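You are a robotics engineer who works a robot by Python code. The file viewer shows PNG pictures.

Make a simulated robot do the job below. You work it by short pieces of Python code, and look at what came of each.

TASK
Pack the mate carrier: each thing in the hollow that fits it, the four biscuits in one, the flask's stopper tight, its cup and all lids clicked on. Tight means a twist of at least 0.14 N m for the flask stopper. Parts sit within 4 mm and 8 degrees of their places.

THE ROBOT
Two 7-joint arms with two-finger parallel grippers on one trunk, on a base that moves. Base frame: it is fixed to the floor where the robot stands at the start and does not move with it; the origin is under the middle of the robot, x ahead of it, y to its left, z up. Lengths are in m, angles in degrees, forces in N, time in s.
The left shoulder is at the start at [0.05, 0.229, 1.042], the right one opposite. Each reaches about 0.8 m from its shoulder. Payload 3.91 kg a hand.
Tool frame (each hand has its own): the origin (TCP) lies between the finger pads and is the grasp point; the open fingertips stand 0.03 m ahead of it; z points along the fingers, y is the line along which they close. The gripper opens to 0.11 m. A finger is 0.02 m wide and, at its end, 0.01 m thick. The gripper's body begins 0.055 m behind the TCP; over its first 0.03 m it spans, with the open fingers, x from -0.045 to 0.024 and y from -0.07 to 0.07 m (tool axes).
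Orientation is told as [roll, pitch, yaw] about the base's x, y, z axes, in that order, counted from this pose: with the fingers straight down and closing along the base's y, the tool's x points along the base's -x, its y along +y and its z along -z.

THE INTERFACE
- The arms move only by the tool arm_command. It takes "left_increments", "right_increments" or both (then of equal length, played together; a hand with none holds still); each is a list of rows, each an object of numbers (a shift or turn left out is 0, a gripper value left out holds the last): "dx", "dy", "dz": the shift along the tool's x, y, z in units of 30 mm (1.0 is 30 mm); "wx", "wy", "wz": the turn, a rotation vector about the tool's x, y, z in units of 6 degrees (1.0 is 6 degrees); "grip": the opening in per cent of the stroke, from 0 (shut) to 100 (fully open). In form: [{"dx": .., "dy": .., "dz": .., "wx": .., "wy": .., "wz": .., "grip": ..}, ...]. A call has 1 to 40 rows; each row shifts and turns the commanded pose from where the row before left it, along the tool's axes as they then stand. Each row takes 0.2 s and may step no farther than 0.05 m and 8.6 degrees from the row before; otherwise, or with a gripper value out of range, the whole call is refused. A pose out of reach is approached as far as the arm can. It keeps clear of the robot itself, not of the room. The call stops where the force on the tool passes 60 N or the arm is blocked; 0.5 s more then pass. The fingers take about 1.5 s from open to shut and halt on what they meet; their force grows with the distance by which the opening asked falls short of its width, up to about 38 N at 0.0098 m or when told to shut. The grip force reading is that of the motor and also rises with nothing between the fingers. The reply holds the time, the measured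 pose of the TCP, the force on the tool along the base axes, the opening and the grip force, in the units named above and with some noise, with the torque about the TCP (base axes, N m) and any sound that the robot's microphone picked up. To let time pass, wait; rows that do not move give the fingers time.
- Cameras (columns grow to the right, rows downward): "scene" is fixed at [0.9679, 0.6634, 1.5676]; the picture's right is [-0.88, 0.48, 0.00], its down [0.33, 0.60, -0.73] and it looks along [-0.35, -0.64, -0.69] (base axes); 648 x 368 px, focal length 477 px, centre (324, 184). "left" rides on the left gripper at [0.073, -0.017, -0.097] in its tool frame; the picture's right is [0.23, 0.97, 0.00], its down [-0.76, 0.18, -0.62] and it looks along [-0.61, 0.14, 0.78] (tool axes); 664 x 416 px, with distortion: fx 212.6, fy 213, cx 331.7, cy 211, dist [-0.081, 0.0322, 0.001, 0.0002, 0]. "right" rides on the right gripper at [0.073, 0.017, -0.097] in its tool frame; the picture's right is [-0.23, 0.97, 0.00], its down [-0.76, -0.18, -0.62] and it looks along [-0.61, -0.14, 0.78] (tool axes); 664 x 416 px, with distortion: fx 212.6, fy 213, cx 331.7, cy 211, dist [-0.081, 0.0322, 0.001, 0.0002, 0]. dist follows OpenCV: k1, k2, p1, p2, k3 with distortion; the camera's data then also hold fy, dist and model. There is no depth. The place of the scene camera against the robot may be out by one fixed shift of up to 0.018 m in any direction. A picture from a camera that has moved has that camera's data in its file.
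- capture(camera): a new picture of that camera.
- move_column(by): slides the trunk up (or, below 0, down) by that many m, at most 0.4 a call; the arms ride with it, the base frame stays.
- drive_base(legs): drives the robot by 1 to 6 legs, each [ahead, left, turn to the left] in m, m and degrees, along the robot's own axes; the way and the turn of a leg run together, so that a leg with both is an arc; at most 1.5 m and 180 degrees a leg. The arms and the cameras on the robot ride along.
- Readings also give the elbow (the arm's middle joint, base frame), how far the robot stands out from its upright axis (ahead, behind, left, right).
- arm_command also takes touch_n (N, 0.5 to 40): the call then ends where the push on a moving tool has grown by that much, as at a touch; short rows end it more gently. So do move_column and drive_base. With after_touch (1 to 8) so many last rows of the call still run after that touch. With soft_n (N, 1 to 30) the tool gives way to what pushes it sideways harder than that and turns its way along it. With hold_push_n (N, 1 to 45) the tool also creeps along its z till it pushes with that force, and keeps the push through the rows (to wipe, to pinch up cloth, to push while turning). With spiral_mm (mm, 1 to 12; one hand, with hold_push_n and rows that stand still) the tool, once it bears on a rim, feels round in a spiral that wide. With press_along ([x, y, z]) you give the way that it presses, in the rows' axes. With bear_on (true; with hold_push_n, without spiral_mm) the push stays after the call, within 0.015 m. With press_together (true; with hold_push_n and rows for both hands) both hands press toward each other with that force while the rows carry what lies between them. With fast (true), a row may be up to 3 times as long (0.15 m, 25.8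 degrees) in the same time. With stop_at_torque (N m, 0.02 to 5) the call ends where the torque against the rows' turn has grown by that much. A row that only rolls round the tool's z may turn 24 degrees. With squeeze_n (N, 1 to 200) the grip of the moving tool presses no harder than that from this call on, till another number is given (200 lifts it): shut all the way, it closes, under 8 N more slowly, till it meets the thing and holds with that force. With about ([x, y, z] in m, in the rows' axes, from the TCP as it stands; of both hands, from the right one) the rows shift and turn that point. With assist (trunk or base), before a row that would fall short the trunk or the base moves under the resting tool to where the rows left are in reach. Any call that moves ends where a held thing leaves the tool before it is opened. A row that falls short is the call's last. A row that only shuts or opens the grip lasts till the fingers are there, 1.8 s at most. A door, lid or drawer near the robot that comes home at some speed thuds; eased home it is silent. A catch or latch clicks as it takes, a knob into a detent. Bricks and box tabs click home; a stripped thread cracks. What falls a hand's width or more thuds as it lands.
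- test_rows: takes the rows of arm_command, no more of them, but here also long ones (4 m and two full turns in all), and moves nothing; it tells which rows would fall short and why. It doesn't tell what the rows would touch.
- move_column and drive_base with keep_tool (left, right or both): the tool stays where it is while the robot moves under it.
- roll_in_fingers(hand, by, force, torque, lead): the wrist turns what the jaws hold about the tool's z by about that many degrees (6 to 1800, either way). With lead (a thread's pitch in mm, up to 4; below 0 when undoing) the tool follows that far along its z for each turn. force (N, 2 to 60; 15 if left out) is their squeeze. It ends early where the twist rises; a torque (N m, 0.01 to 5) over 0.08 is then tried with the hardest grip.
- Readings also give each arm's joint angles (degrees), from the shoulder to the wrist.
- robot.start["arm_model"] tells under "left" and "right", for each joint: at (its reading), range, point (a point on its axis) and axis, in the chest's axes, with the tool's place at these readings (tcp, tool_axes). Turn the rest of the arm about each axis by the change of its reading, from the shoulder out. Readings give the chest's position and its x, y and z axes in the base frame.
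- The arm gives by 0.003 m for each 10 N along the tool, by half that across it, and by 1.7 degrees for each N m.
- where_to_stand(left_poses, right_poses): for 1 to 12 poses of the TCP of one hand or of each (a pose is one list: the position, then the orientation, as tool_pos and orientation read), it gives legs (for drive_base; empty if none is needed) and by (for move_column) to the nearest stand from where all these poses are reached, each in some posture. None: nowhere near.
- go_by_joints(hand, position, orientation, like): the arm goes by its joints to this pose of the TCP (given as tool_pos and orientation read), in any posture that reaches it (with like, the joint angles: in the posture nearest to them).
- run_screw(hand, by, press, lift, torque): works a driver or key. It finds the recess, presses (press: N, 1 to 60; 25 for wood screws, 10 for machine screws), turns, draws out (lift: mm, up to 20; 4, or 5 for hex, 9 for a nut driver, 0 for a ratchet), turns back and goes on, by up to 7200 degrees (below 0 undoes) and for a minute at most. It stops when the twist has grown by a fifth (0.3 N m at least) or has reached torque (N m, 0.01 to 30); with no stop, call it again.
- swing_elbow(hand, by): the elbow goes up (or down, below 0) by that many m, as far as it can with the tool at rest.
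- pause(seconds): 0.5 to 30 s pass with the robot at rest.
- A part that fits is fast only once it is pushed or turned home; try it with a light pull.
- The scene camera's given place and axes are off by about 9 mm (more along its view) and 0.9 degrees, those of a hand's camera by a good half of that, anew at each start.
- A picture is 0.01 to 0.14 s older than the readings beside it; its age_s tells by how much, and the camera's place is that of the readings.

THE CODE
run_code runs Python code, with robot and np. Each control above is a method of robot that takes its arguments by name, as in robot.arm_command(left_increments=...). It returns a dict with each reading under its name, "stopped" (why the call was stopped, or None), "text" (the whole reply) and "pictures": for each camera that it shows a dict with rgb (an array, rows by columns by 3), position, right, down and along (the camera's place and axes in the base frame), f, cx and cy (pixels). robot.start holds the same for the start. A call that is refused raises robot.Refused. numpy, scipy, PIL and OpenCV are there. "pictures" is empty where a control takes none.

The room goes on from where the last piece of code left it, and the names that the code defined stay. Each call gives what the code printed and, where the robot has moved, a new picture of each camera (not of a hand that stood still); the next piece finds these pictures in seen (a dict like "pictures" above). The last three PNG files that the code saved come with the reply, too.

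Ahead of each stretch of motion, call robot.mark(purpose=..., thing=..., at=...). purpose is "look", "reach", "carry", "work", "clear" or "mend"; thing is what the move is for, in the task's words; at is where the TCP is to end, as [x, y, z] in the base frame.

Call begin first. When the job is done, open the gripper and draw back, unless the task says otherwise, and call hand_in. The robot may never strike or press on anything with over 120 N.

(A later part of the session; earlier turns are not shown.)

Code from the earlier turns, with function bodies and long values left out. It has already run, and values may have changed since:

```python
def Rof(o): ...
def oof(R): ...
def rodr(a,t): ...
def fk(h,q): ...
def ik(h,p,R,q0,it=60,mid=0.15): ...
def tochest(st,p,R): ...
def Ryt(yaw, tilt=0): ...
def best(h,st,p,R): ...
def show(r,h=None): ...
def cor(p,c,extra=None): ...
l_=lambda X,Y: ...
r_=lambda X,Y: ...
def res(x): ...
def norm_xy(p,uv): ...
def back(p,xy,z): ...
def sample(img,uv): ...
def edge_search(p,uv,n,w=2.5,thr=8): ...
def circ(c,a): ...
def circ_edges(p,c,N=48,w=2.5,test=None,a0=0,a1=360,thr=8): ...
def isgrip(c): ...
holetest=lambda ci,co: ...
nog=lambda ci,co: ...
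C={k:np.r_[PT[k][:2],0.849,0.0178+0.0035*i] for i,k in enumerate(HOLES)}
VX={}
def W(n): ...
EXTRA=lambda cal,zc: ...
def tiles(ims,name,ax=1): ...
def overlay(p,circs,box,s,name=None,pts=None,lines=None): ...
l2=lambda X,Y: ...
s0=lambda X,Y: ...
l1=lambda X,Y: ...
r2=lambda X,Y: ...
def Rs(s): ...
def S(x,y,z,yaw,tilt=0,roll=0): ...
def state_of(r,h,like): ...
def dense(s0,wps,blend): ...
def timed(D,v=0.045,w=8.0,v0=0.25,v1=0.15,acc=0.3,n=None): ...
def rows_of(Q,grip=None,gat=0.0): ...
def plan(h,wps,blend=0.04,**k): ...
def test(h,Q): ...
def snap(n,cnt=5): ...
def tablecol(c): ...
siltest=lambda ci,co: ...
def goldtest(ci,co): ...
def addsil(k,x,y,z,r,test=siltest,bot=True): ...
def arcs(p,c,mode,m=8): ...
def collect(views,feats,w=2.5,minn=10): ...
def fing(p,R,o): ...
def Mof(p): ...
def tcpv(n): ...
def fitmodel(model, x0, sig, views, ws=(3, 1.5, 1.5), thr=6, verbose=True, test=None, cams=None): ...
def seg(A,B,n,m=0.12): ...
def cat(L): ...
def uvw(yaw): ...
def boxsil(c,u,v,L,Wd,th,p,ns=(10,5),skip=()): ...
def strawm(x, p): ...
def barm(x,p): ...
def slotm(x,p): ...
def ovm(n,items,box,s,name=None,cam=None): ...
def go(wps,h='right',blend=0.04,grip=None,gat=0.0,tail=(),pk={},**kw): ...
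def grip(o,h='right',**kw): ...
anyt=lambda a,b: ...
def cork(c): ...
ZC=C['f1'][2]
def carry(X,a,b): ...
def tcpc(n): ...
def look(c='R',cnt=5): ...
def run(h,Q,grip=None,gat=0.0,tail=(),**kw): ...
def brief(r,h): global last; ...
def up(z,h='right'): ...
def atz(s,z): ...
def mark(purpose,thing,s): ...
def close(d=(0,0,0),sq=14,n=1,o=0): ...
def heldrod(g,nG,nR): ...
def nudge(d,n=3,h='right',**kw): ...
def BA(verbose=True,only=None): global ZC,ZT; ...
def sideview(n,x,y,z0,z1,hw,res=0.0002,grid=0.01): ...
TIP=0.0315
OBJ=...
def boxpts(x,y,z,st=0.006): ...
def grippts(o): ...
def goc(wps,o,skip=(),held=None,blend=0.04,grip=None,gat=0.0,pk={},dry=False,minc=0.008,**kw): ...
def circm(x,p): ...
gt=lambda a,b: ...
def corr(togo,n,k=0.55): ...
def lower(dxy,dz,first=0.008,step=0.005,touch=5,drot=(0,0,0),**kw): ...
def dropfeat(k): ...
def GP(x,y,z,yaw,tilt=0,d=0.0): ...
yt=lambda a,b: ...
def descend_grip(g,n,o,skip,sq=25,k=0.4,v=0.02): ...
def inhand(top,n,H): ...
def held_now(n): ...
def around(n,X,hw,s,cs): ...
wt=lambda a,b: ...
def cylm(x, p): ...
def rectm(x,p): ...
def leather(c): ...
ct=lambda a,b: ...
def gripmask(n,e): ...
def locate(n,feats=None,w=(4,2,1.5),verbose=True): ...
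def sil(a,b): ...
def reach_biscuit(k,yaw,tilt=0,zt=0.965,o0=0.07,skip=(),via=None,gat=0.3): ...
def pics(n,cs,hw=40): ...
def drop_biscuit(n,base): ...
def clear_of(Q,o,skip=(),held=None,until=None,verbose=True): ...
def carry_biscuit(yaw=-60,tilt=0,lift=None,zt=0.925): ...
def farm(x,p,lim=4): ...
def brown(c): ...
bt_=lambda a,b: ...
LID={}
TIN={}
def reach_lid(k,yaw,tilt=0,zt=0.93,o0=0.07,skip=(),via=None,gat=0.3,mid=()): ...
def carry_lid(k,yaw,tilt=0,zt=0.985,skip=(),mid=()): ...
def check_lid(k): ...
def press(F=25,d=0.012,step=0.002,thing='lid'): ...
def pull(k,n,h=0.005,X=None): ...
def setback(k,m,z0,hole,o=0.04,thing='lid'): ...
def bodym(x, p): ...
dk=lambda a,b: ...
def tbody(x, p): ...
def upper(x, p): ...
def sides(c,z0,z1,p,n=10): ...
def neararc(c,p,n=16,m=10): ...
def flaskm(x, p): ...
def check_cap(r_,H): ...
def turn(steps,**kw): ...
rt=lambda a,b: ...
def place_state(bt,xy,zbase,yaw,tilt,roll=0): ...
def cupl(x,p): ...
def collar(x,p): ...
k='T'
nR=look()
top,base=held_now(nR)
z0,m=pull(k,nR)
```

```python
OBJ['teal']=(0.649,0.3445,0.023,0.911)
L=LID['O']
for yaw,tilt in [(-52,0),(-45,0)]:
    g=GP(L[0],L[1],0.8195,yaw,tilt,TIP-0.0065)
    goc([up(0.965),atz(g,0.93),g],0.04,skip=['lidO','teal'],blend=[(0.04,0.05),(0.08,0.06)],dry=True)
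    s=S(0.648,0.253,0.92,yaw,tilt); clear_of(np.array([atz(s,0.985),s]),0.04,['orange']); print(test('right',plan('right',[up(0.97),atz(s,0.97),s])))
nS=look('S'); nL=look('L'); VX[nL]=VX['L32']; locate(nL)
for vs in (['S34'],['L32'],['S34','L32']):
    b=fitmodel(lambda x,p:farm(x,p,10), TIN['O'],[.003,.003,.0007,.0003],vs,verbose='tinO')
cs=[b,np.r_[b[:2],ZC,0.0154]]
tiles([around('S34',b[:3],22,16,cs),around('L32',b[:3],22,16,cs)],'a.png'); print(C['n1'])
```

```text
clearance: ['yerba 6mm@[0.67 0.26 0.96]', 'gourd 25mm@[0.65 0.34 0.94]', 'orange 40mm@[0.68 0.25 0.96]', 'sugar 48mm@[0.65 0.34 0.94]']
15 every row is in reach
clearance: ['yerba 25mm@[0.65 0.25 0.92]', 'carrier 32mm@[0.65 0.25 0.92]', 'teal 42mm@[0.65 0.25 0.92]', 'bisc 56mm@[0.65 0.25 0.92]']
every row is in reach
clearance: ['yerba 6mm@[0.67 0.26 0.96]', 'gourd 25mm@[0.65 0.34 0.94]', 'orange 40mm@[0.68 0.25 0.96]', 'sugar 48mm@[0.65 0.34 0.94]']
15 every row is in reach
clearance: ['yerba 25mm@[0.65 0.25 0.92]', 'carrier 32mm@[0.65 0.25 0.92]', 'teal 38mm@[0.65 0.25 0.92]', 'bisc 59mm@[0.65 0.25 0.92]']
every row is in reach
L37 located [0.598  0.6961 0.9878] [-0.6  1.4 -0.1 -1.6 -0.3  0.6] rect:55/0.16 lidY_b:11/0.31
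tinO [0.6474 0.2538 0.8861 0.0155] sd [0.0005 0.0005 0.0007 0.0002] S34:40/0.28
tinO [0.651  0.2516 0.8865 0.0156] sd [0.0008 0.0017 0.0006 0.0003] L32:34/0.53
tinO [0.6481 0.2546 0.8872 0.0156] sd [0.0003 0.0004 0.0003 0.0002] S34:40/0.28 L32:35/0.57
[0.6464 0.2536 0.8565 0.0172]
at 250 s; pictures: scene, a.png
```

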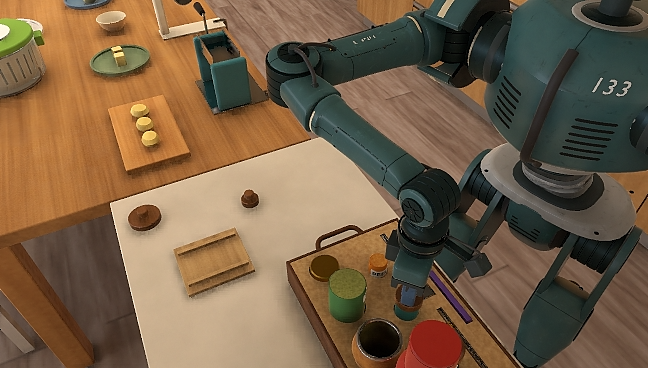

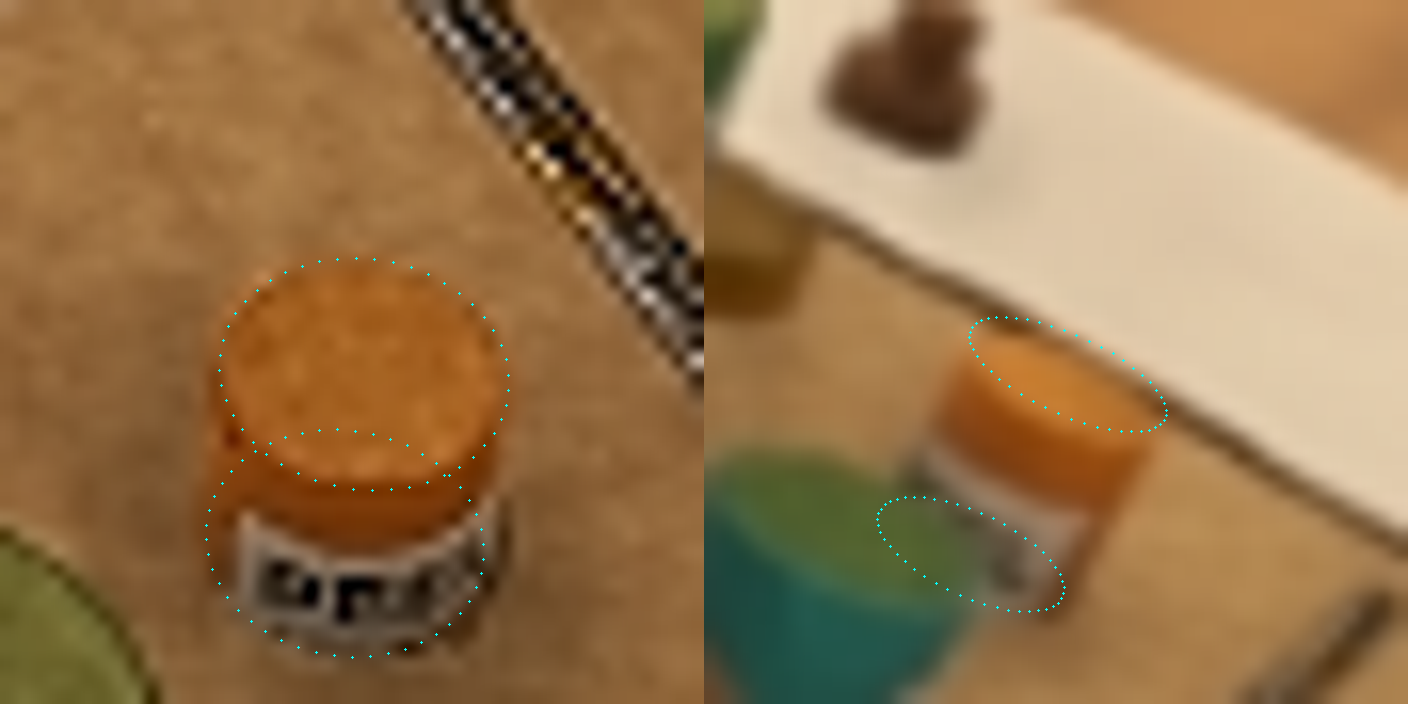

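```python
TIN['O']=np.r_[0.6473,0.2532,0.885,0.0155]
r=setback('T',m,z0,'n2')
L=LID['O']; g=GP(L[0],L[1],0.8195,-52,0,TIP-0.0065)
tt,bt=reach_lid('O',-52,0,zt=0.985,o0=0.04,skip=['teal'],via=atz(g,0.945)); dropfeat('lidO'); print(tt,bt)
```

```text
right t 250.8 | pos [0.6496 0.3447 0.9283] [-52.    0.1  -0.1] dev mm [-0.3 -1.  -1. ] F [0.8, 0.7, -0.8] T [-0.02, -0.01, 0.0] open 0.0403 gf 0.0 
   elbow [0.6975, 0.0509, 1.1595] q [89.0, 20.4, -98.0, 108.8, -93.6, 82.4, -25.2] chest z 1.1661
   >> left_mean force: [-0.36, 0.14, 0.22]
   >> right_mean force: [0.17, -0.04, -0.25]
clearance: ['lidO 14mm@[ 0.77 -0.07  0.87]', 'gourd 24mm@[0.65 0.35 0.94]', 'yerba 24mm@[0.68 0.25 0.98]', 'sugar 46mm@[0.65 0.35 0.94]']
right t 254.0 | pos [ 0.7666 -0.0706  0.8708] [-52.    0.1   0. ] dev mm [-0.3  0.1 -0.3] F [0.3, 0.3, 1.1] T [0.01, -0.02, -0.01] open 0.0403 gf 0.0 
   elbow [0.5182, -0.215, 1.156] q [80.3, 81.9, -98.9, 101.3, -95.0, 72.2, -93.6] chest z 1.1679
R92 tcp by cam [ 0.7642 -0.0689  0.8701] vs cmd [-2.7  1.8 -1. ]
R92 located [ 0.7659 -0.0698  0.871 ] [ 0.9  1.5  0.2 -2.3  1.4  0.4] lidO:25/0.33
lid [ 0.7658 -0.0705  0.8108  0.0187  0.7985] sd [0.0001 0.0002 0.0003 0.0001 0.0001] R92:53/0.30
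shift [-0.0005  0.0005  0.0001  0.0001 -0.    ]
clearance: ['carrier 87mm@[ 0.77 -0.07  0.85]', 'lidY 155mm@[ 0.77 -0.07  0.85]', 'bisc 155mm@[ 0.77 -0.07  0.85]', 'orange 225mm@[ 0.77 -0.07  0.85]']
right t 255.6 | pos [ 0.7655 -0.072   0.8447] [-51.9   0.1   0.1] dev mm [-1.1 -1.3 -0.5] F [0.4, 0.0, 0.3] T [-0.01, 0.0, 0.02] open 0.0201 gf 38.3 
   elbow [0.5274, -0.2112, 1.1487] q [77.3, 80.5, -100.2, 99.4, -96.0, 67.9, -93.6] chest z 1.1679
   >> left_mean force: [0.32, 0.24, -0.12]
   >> right_mean force: [0.03, 0.29, 0.12]
R93 tcp by cam [ 0.7661 -0.0717  0.8445] vs cmd [-0.5 -1.  -0.7]
R93 located [ 0.7661 -0.0717  0.8445] [0. 0. 0. 0. 0. 0.] 
held [ 0.766  -0.0717  0.8133  0.0188  0.797 ] sd [0.0002 0.0003 0.0006 0.0001 0.0009] R93:19/0.49
in hand top [-0.  -0.1 31.1] base [-0.  -0.1 43.1]
[-0.     -0.0001  0.0311] [-0.     -0.0001  0.0431]
at 256 s; pictures: scene, right, a.png
```

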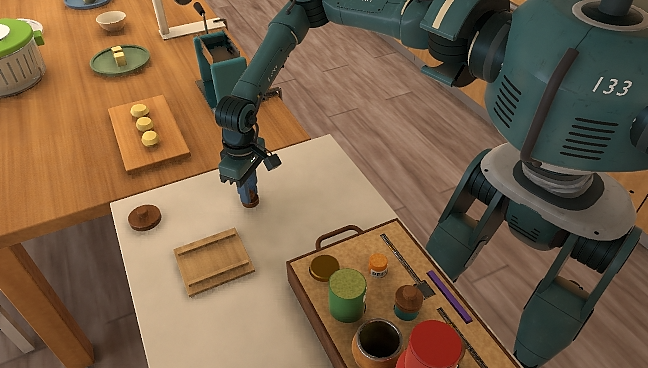

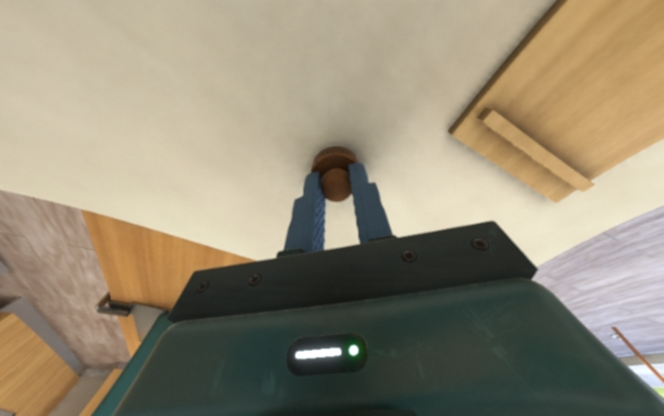

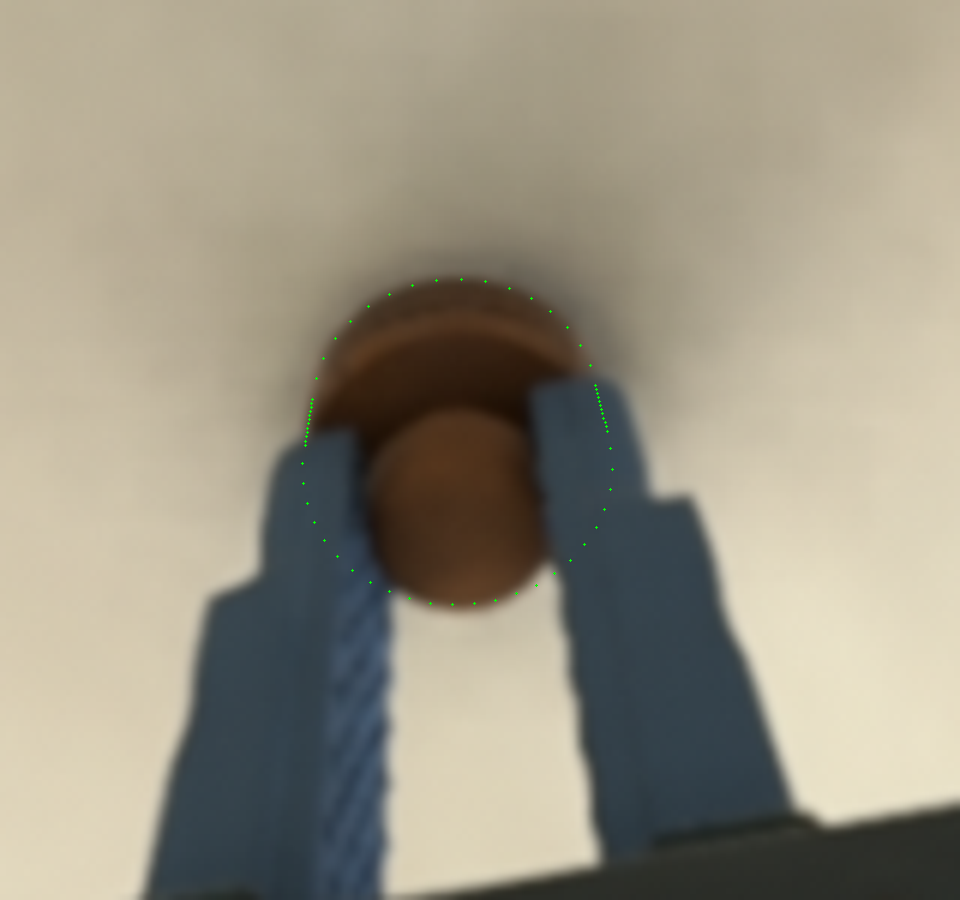

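```python
b=fitmodel(cylm,np.r_[0.766,-0.0717,0.8108,0.0187,0.7986],[.004,.004,.0001,.0001,.0001],['R93'],ws=(2,1.5,1.2),verbose='held',test=lambda a,b:bt_(a,b)&~isgrip(a)&~isgrip(b))
tt,bt=inhand(b,'R93',0.012); ovm('R93',[(cylm,b)],(260,100,420,250),6,'c.png')
k='O'; t=place_state(bt,TIN[k],TIN[k][2]+0.008,-52,0)
goc([up(0.975),atz(t,0.975),t],0.021,held=(LID[k][3],bt),skip=['orange'],blend=[(0.09,0.1),(0.05,0.03)],dry=True);
```

```text
held [ 0.7658 -0.0709  0.8108  0.0187  0.7986] sd [0.0002 0.0002 0.0001 0.0001 0.0001] R93:14/0.08
in hand top [ 0.7  0.2 33.7] base [ 0.7  0.2 45.7]
clearance: ['yerba 37mm@[0.65 0.25 0.94]', 'carrier 37mm@[0.65 0.25 0.94]', 'teal 49mm@[0.65 0.25 0.94]', 'bisc 56mm@[0.65 0.25 0.94]']
14 every row is in reach
at 256 s; pictures: scene, c.png
```

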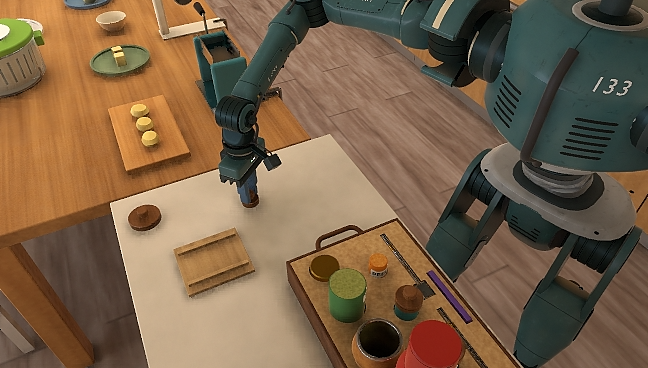

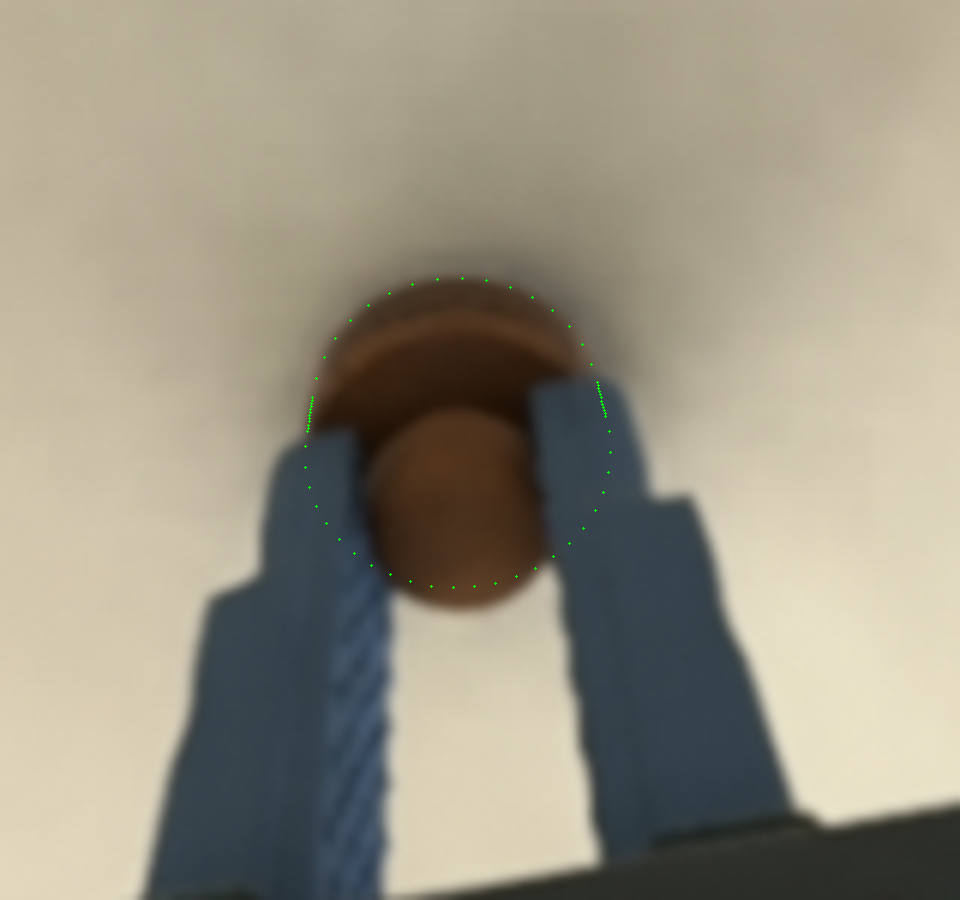

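```python
nR,top,base=carry_lid('O',-52,0,zt=0.975,skip=['orange'])
```

```text
clearance: ['yerba 37mm@[0.65 0.25 0.94]', 'carrier 37mm@[0.65 0.25 0.94]', 'teal 49mm@[0.65 0.25 0.94]', 'bisc 56mm@[0.65 0.25 0.94]']
right t 258.7 | pos [0.6452 0.2538 0.9392] [-51.9   0.1   0.1] dev mm [-3.   1.  -0.1] F [0.2, 0.1, -0.8] T [-0.01, 0.02, 0.03] open 0.0198 gf 38.0 
   elbow [0.6759, -0.045, 1.1605] q [89.5, 38.2, -97.0, 123.7, -94.4, 84.0, -28.2] chest z 1.1667
R94 tcp by cam [0.6443 0.2543 0.9406] vs cmd [-3.9  1.5  1.4]
R94 located [0.6453 0.2536 0.9397] [ 0.6  0.2  1.4 -0.8  0.7 -0.9] rect:43/0.09
top [0.645  0.2543 0.9061] base [0.645  0.2543 0.8941] tin [0.6473 0.2532 0.885  0.0155] lean [0.0145 0.0457]
L38 located [0.598  0.6961 0.9875] [-0.5  1.3 -0.1 -1.7 -0.3  0.5] rect:56/0.20 lidY_b:11/0.29
at 259 s; pictures: scene, right, a.png, b.png
```

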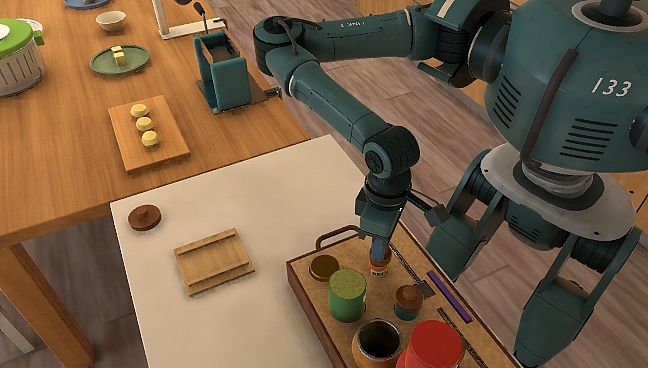

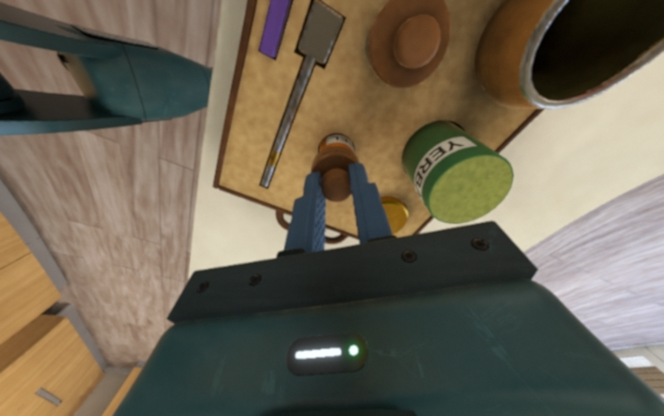

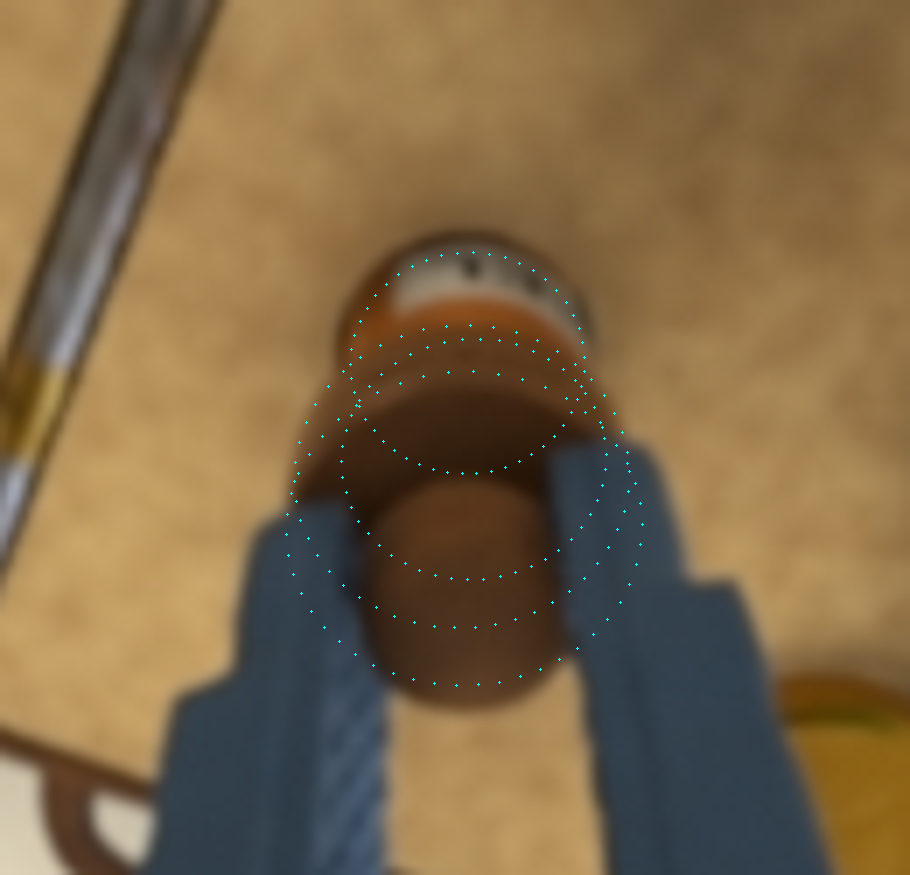

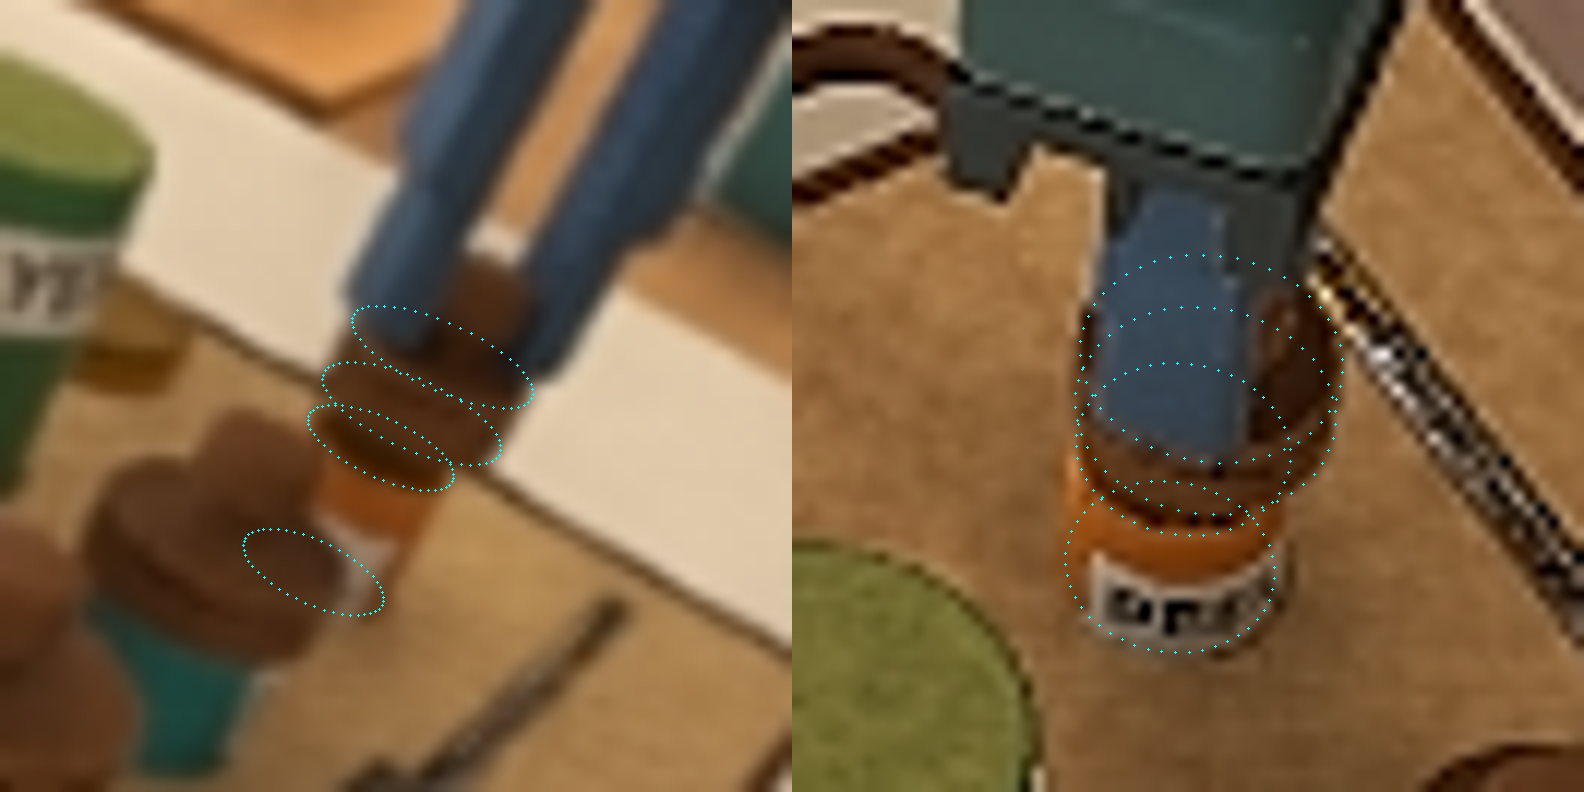

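```python
r=lower(corr(TIN[k][:3]-base,nR),base[2]-TIN[k][2]+0.012,first=0.007,step=0.003,touch=5); nR,top,base=check_lid(k)
```

```text
to go [ 2.3 -1.1 -9.1] corr [ 0.9 -0.5]
right t 260.6 | pos [0.6492 0.2508 0.9234] [-51.9   0.2   0.1] dev mm [ 0.1 -1.5  5.2] F [-1.4, 1.0, 1.0] T [0.03, 0.1, -0.02] open 0.0198 gf 37.8 
   elbow [0.6757, -0.0467, 1.1596] q [89.0, 38.6, -99.5, 122.9, -96.1, 81.7, -29.0] chest z 1.1662
   >> stopped in row 7 (right hand): the force on the tool changed by as much as was asked; the commanded pose now lies on the row's line, as far along as the tool got
R95 tcp by cam [0.6488 0.2521 0.9237] vs cmd [-0.3 -0.2  0.3]
R95 located [0.6484 0.2515 0.9235] [-0.5  0.2  0.4 -0.7 -0.8 -1.4] rect:38/0.10
top [0.648  0.2523 0.8899] base [0.648  0.2523 0.8779] tin [0.6473 0.2532 0.885  0.0155] lean [ 0.1639 -0.0951]
L39 located [0.5978 0.6963 0.9873] [-0.7  1.5 -0.2 -1.7 -0.6  0.2] rect:54/0.08 lidY_b:11/0.30
at 261 s; pictures: scene, right, a.png, b.png
```

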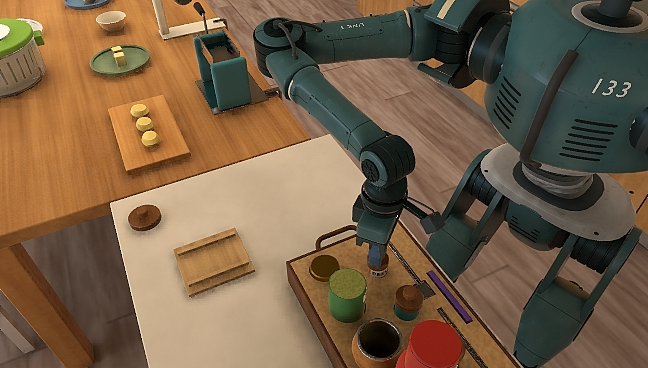

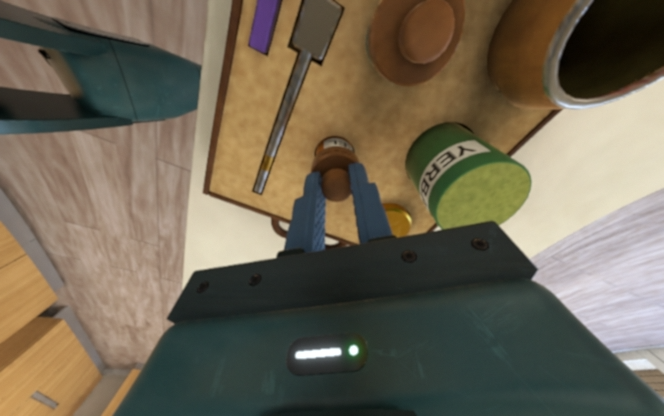

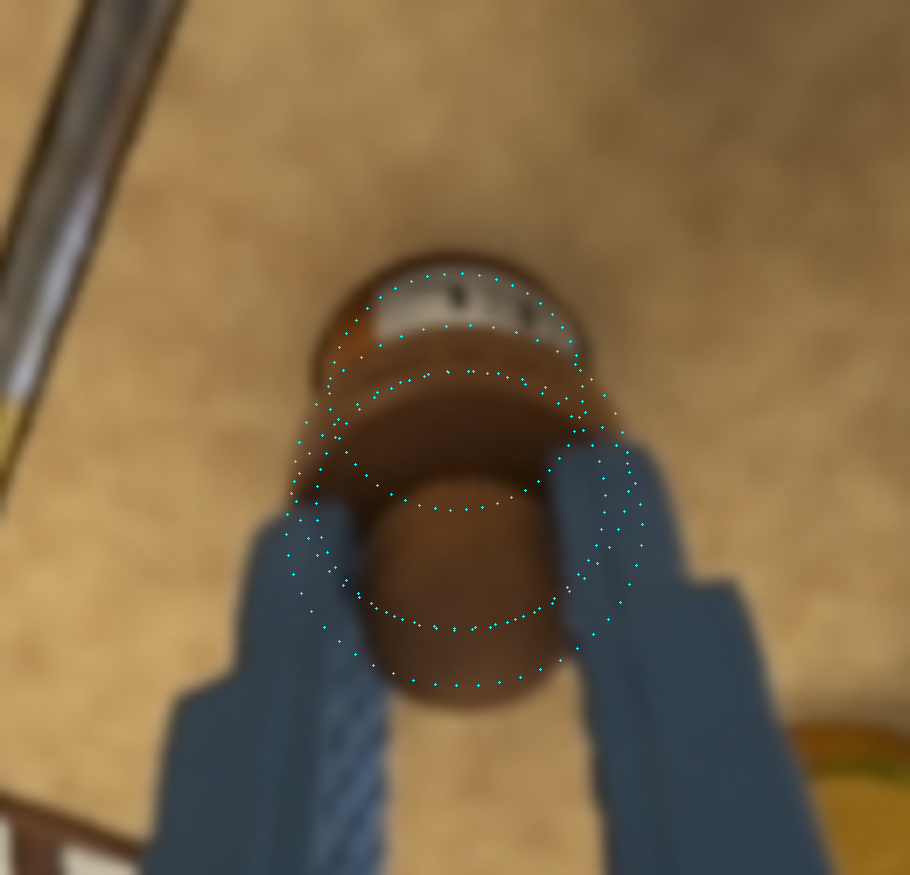

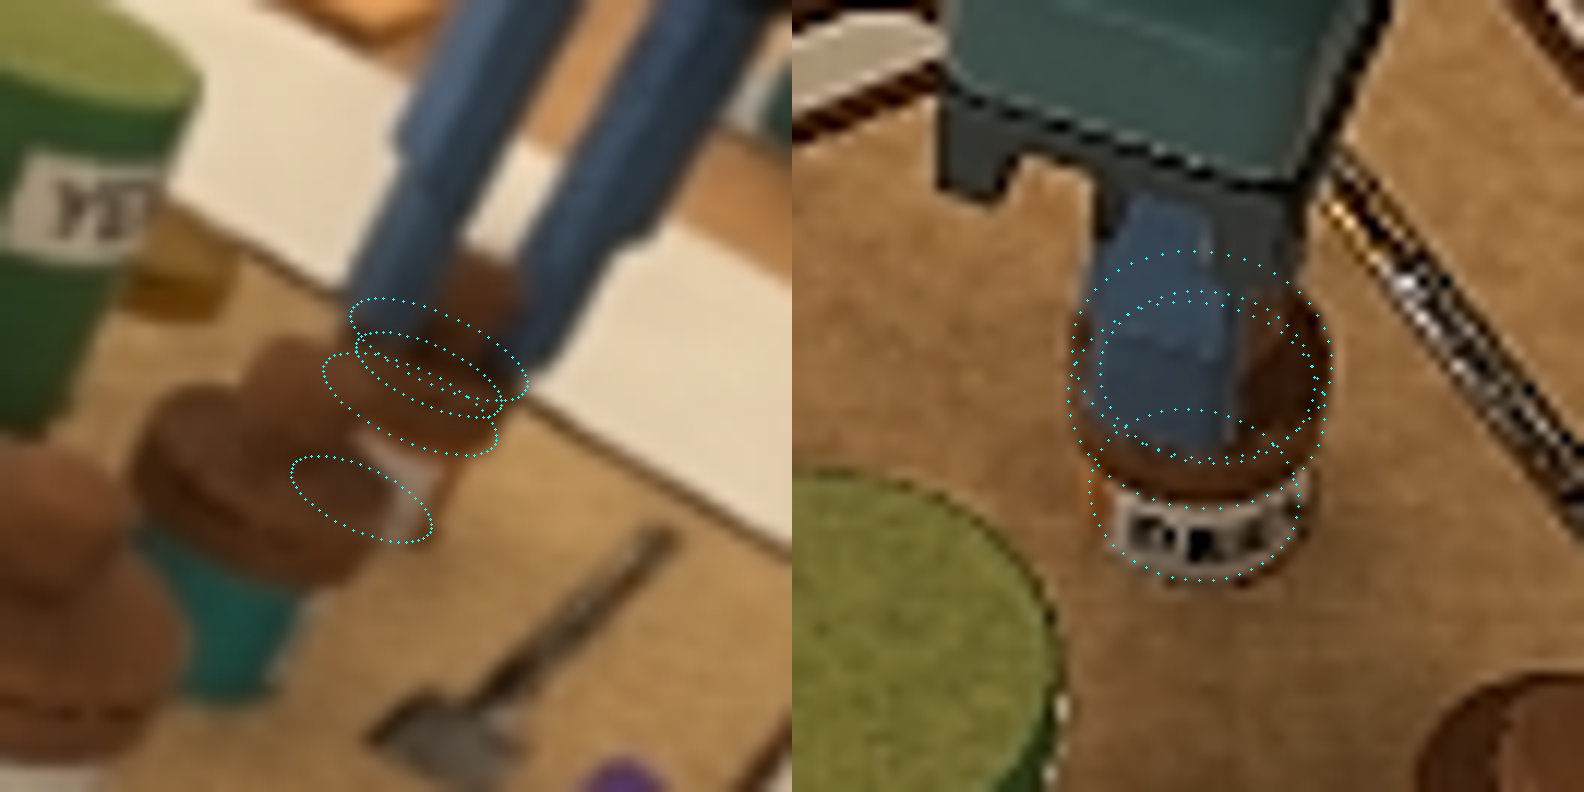

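```python
r=press(); nR=look(); locate(nR); top,base=held_now(nR); print(base, TIN[k][2]-base[2])
if 'snap' in r['text']: z0,m=pull(k,nR)
```

```text
right t 262.7 | pos [0.6489 0.2522 0.9212] [-51.6   0.4  -0.5] dev mm [-0.2 -0.1  9.8] F [-2.2, 1.6, 3.2] T [0.04, 0.11, 0.02] open 0.0198 gf 38.2 
   elbow [0.6758, -0.0465, 1.1564] q [88.6, 38.5, -99.4, 122.9, -96.7, 81.5, -29.0] chest z 1.166
   >> heard: snap
   >> stopped in row 6 (right hand): the force on the tool changed by as much as was asked; the commanded pose now lies on the row's line, as far along as the tool got
R96 tcp by cam [0.648  0.2518 0.922 ] vs cmd [-1.1 -0.4  0.7]
R96 located [0.6486 0.2523 0.9216] [ 0.5 -0.3  0.2  0.5  1.2  0.5] rect:36/0.08
[0.6484 0.2533 0.8759] 0.009067059498595653
right t 263.7 | pos [0.6481 0.2504 0.9273] [-51.9   0.4  -0.2] dev mm [-1.  -1.9 -0.3] F [-0.7, 2.0, -1.2] T [0.21, 0.05, -0.03] open 0.0198 gf 37.9 
   elbow [0.6751, -0.0475, 1.1601] q [89.1, 38.8, -98.9, 123.2, -95.8, 82.0, -29.2] chest z 1.1662
   >> left_mean force: [-0.27, -0.02, -0.07]
   >> right_mean force: [-0.67, 1.85, -1.29]
R97 tcp by cam [0.6486 0.2508 0.927 ] vs cmd [-0.6 -1.5 -0.6]
R97 located [0.6482 0.2511 0.9269] [-0.3 -0.3 -0.1  0.6  0.5 -1.1] rect:40/0.10
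hand rose mm 5.284837424245459
at 264 s; pictures: scene, right, a.png
```

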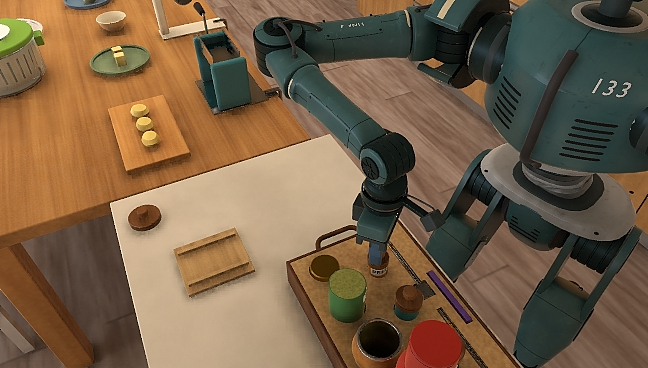

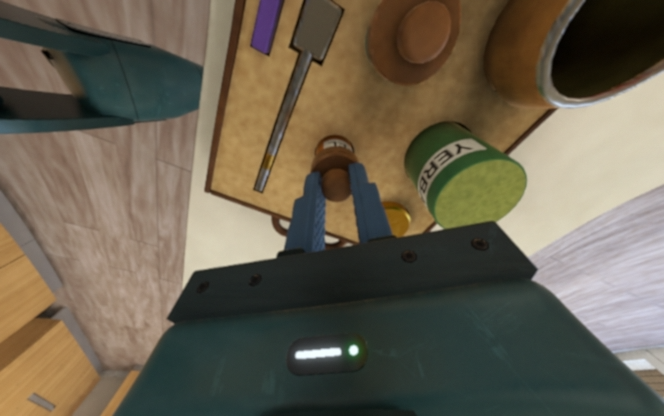

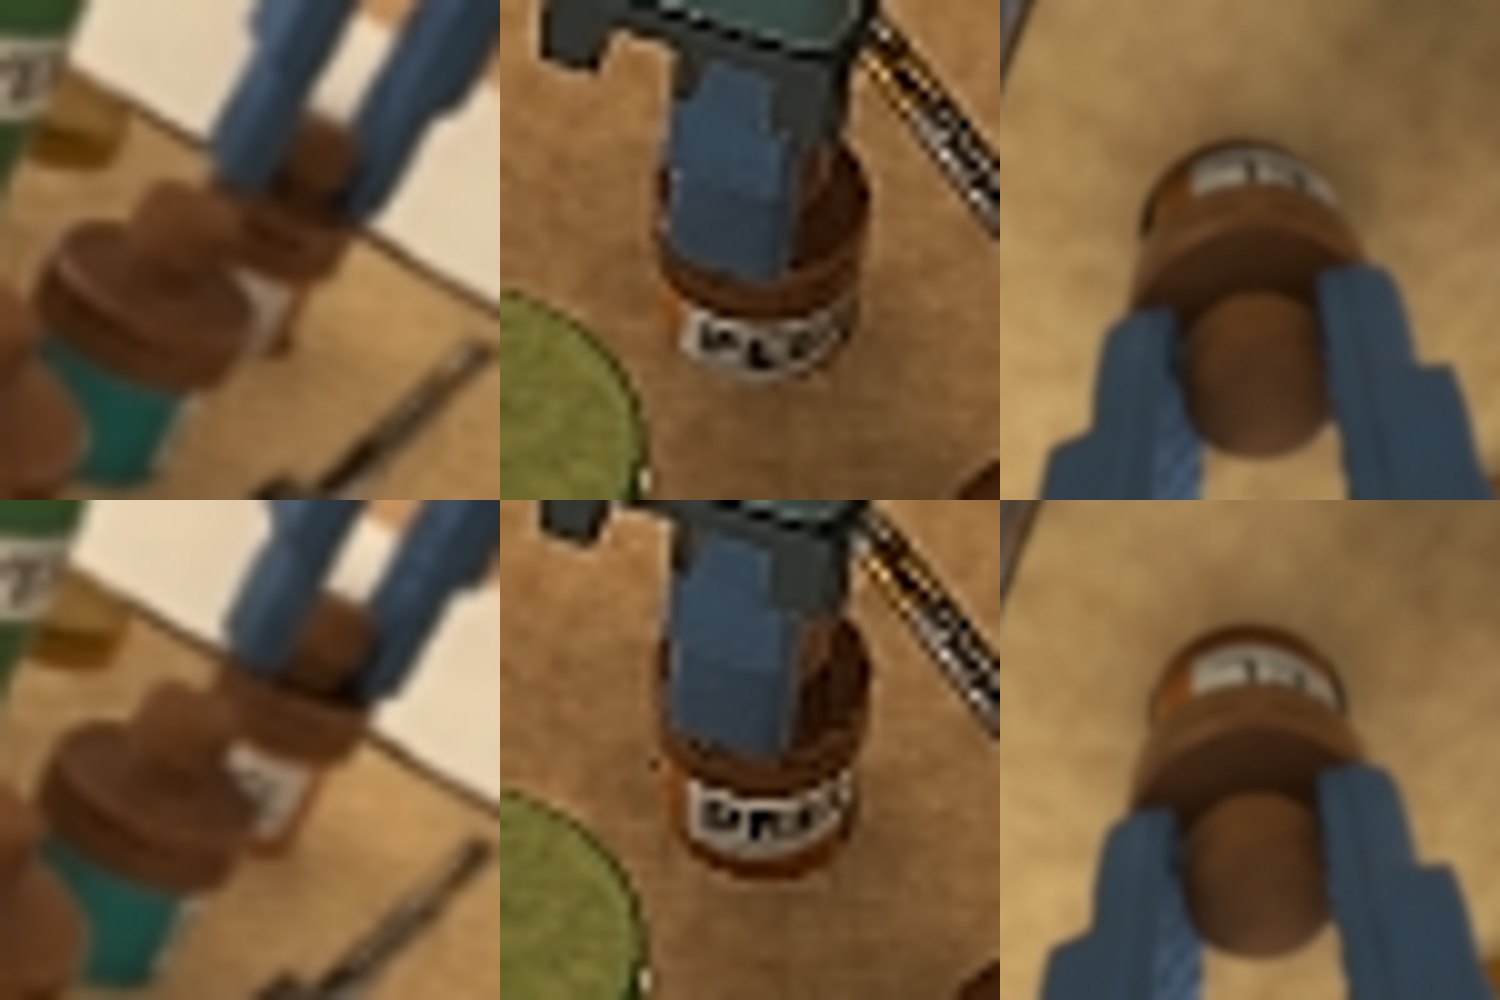

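```python
OBJ['orange']=(0.6468,0.2533,0.0195,0.905)
nS=look('S')
for vs in (['R94'],['R97'],[nS],['R94','R95','R97'],['R94','R95','R97',nS]):
    b=fitmodel(lambda x,p:farm(x,p,10), TIN['Y'],[.003,.003,.0007,.0003],vs,verbose='tinY')
cs=[b,np.r_[b[:2],ZC,b[3]]]
tiles([around(nS,b[:3],36,10,cs),around('R94',b[:3],72,5,cs)],'a.png'); print(C['f2']); bY=b.copy()
L=LID['Y']
for yaw,tilt in [(-52,-15),(-52,-20),(-45,-16),(-45,-20),(-40,-15),(-40,-18),(-40,-22),(-30,-15),(-30,-18)]:
    g=GP(L[0],L[1],0.8195,yaw,tilt,TIP-0.0065+0.009*np.sin(np.radians(abs(tilt)))); print(yaw,tilt)
    goc([up(0.975),atz(g,0.92),g],0.04,skip=['lidY','orange'],blend=[(0.04,0.05),(0.08,0.06)],dry=True)
```

```text
tinY [0.7321 0.2903 0.9217 0.0294] sd [0.0007 0.0002 0.0006 0.0002] R94:39/0.21
tinY [0.7321 0.2899 0.9217 0.0293] sd [0.0007 0.0002 0.0006 0.0002] R97:19/0.13
tinY [0.7322 0.289  0.9213 0.0292] sd [0.0004 0.0006 0.0007 0.0002] S44:40/0.52
tinY [0.7324 0.2902 0.9215 0.0295] sd [0.0006 0.0001 0.0005 0.0002] R94:39/0.24 R95:16/0.23 R97:19/0.49
tinY [0.7325 0.2901 0.9213 0.0296] sd [0.0002 0.0001 0.0002 0.0001] R94:38/0.25 R95:16/0.24 R97:19/0.47 S44:40/0.59
[0.7319 0.2906 0.8565 0.0314]
-52 -15
clearance: ['yerba 25mm@[0.65 0.25 0.93]', 'carrier 45mm@[0.65 0.25 0.93]', 'teal 45mm@[0.65 0.25 0.93]', 'bisc 61mm@[0.65 0.25 0.93]']
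17 every row is in reach
-52 -20
clearance: ['yerba 25mm@[0.65 0.25 0.93]', 'carrier 45mm@[0.65 0.25 0.93]', 'teal 45mm@[0.65 0.25 0.93]', 'bisc 61mm@[0.65 0.25 0.93]']
17 every row is in reach
-45 -16
clearance: ['yerba 25mm@[0.65 0.25 0.93]', 'carrier 45mm@[0.65 0.25 0.93]', 'teal 45mm@[0.65 0.25 0.93]', 'bisc 61mm@[0.65 0.25 0.93]']
17 every row is in reach
-45 -20
clearance: ['yerba 25mm@[0.65 0.25 0.93]', 'carrier 45mm@[0.65 0.25 0.93]', 'teal 45mm@[0.65 0.25 0.93]', 'bisc 61mm@[0.65 0.25 0.93]']
17 every row is in reach
-40 -15
clearance: ['yerba 25mm@[0.65 0.25 0.93]', 'carrier 45mm@[0.65 0.25 0.93]', 'teal 45mm@[0.65 0.25 0.93]', 'bisc 61mm@[0.65 0.25 0.93]']
17 every row is in reach
-40 -18
clearance: ['yerba 25mm@[0.65 0.25 0.93]', 'carrier 45mm@[0.65 0.25 0.93]', 'teal 45mm@[0.65 0.25 0.93]', 'bisc 61mm@[0.65 0.25 0.93]']
17 every row is in reach
-40 -22
clearance: ['yerba 25mm@[0.65 0.25 0.93]', 'carrier 45mm@[0.65 0.25 0.93]', 'teal 45mm@[0.65 0.25 0.93]', 'bisc 61mm@[0.65 0.25 0.93]']
17 every row is in reach
-30 -15
clearance: ['yerba 25mm@[0.65 0.25 0.93]', 'carrier 45mm@[0.65 0.25 0.93]', 'teal 45mm@[0.65 0.25 0.93]', 'bisc 61mm@[0.65 0.25 0.93]']
17 every row is in reach
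-30 -18
clearance: ['yerba 25mm@[0.65 0.25 0.93]', 'carrier 45mm@[0.65 0.25 0.93]', 'teal 45mm@[0.65 0.25 0.93]', 'bisc 61mm@[0.65 0.25 0.93]']
17 every row is in reach
at 264 s; pictures: scene, a.png
```

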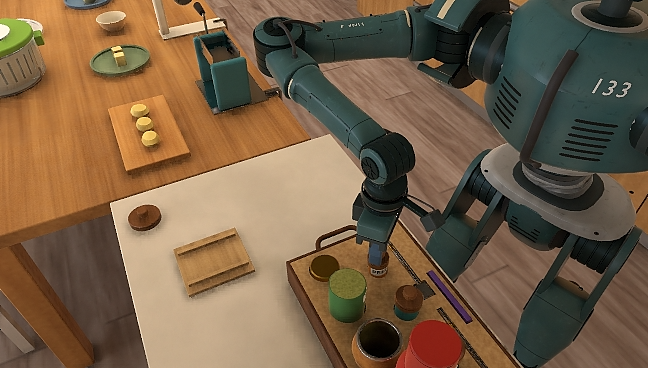

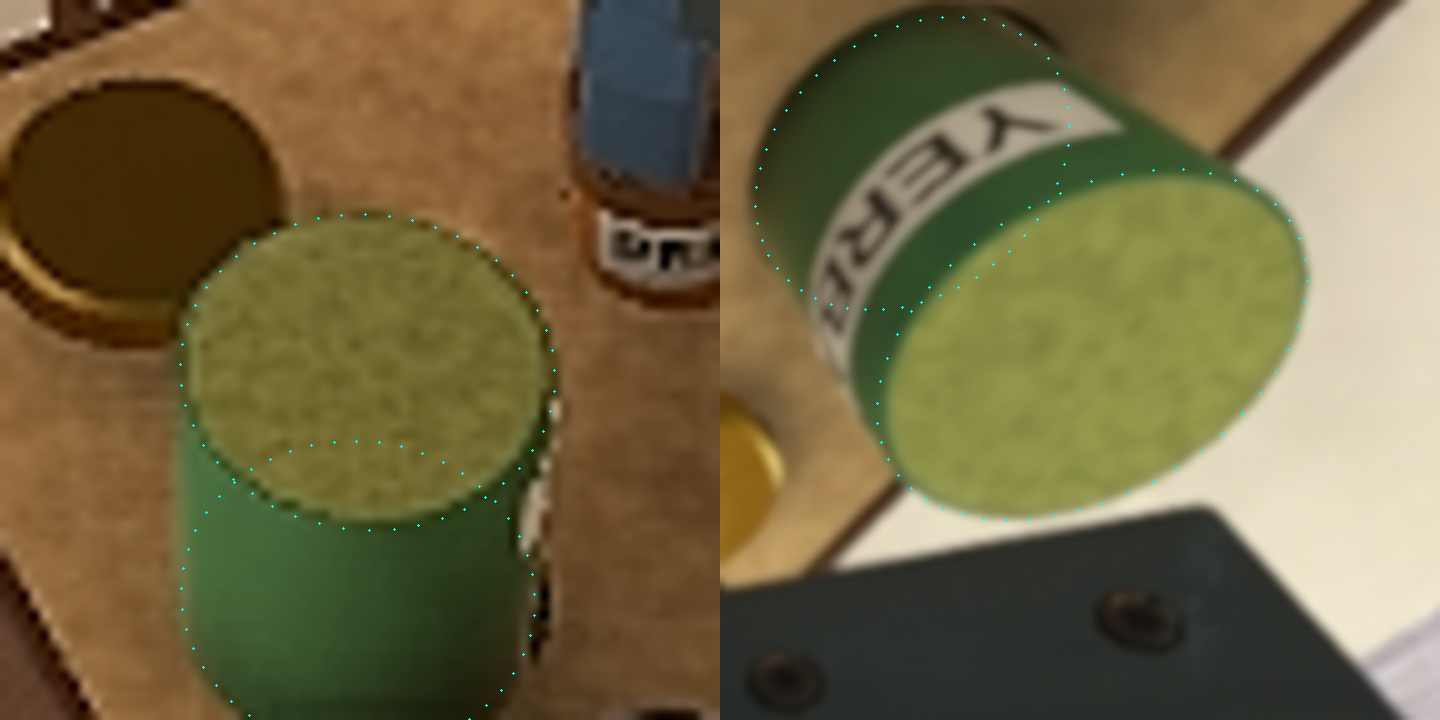

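```python
TIN['Y']=bY.copy()
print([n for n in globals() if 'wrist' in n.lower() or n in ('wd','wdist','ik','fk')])
am=robot.start['arm_model']['right']
try:
    js=am['joints'] if 'joints' in am else None
    print(type(am), am.keys() if hasattr(am,'keys') else None)
    wl=np.linalg.norm(np.array(am['tcp'])-np.array(js[5]['point'])); print('wrist to tcp',wl)
except Exception as e: print(e); wl=0.28
for yaw,tilt in [(-45,-12),(-45,-16),(-40,-15),(-40,-18),(-40,-22),(-30,-15)]:
    g=GP(L[0],L[1],0.8195,yaw,tilt,TIP-0.0065+0.009*np.sin(np.radians(abs(tilt))))
    w=g[:3]-wl*Rs(g)[:,2]; s=GP(0.7325,0.29,0.9335,yaw,tilt,0.027); w2=s[:3]-wl*Rs(s)[:,2]
    print(yaw,tilt,np.linalg.norm(w-[0.384,0.063,1.167]),np.linalg.norm(w2-[0.384,0.063,1.167]),test('right',plan('right',[up(1.0),atz(s,1.0),s]))); clear_of(np.array([atz(s,1.01),s]),0.04,['yerba'])
```

```text
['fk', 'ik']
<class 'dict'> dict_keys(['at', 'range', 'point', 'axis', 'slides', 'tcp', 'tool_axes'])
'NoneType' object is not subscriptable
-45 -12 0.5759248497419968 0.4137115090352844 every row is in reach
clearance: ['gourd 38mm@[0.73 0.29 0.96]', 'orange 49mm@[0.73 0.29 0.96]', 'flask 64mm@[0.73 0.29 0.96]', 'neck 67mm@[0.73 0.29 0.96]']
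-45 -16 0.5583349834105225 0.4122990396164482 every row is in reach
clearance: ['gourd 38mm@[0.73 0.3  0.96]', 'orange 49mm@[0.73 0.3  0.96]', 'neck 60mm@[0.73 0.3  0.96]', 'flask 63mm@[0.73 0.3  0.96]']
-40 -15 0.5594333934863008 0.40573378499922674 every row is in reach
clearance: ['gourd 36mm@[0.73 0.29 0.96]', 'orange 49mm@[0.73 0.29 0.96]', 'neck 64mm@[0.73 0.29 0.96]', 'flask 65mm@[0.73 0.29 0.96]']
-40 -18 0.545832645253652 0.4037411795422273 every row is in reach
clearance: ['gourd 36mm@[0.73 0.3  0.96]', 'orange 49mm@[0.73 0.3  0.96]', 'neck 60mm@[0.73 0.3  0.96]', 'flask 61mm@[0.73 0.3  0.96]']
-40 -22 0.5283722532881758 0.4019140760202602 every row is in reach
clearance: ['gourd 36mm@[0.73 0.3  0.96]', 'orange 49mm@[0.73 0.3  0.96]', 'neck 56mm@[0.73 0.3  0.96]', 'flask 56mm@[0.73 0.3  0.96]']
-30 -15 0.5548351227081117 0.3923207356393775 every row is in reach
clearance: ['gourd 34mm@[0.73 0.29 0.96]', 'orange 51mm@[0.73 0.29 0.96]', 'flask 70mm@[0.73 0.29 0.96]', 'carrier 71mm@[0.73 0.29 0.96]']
at 264 s; pictures: scene
```

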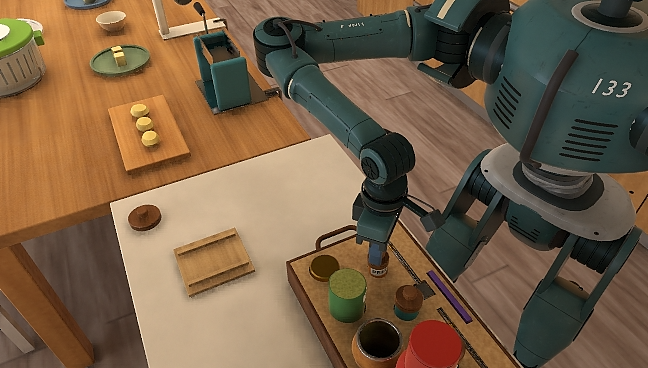

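```python
P=np.array(am['point']); print([round(float(np.linalg.norm(np.array(am['tcp'])-p)),3) for p in P])
wl=np.linalg.norm(np.array(am['tcp'])-P[5])
for yaw,tilt in [(-45,-12),(-45,-16),(-40,-15),(-40,-18),(-40,-22),(-30,-15)]:
    g=GP(L[0],L[1],0.8195,yaw,tilt,TIP-0.0065+0.009*np.sin(np.radians(abs(tilt))))
    w=g[:3]-wl*Rs(g)[:,2]; print(yaw,tilt,np.linalg.norm(w-[0.384,0.063,1.167]))
```

```text
[0.3, 0.321, 0.277, 0.273, 0.211, 0.19, 0.135]
-45 -12 0.605501178759392
-45 -16 0.5935968337806636
-40 -15 0.5943641070140634
-40 -18 0.5852379296912621
-40 -22 0.5736248635846274
-30 -15 0.5913082419661413
at 264 s; pictures: none, as the robot has not moved
```

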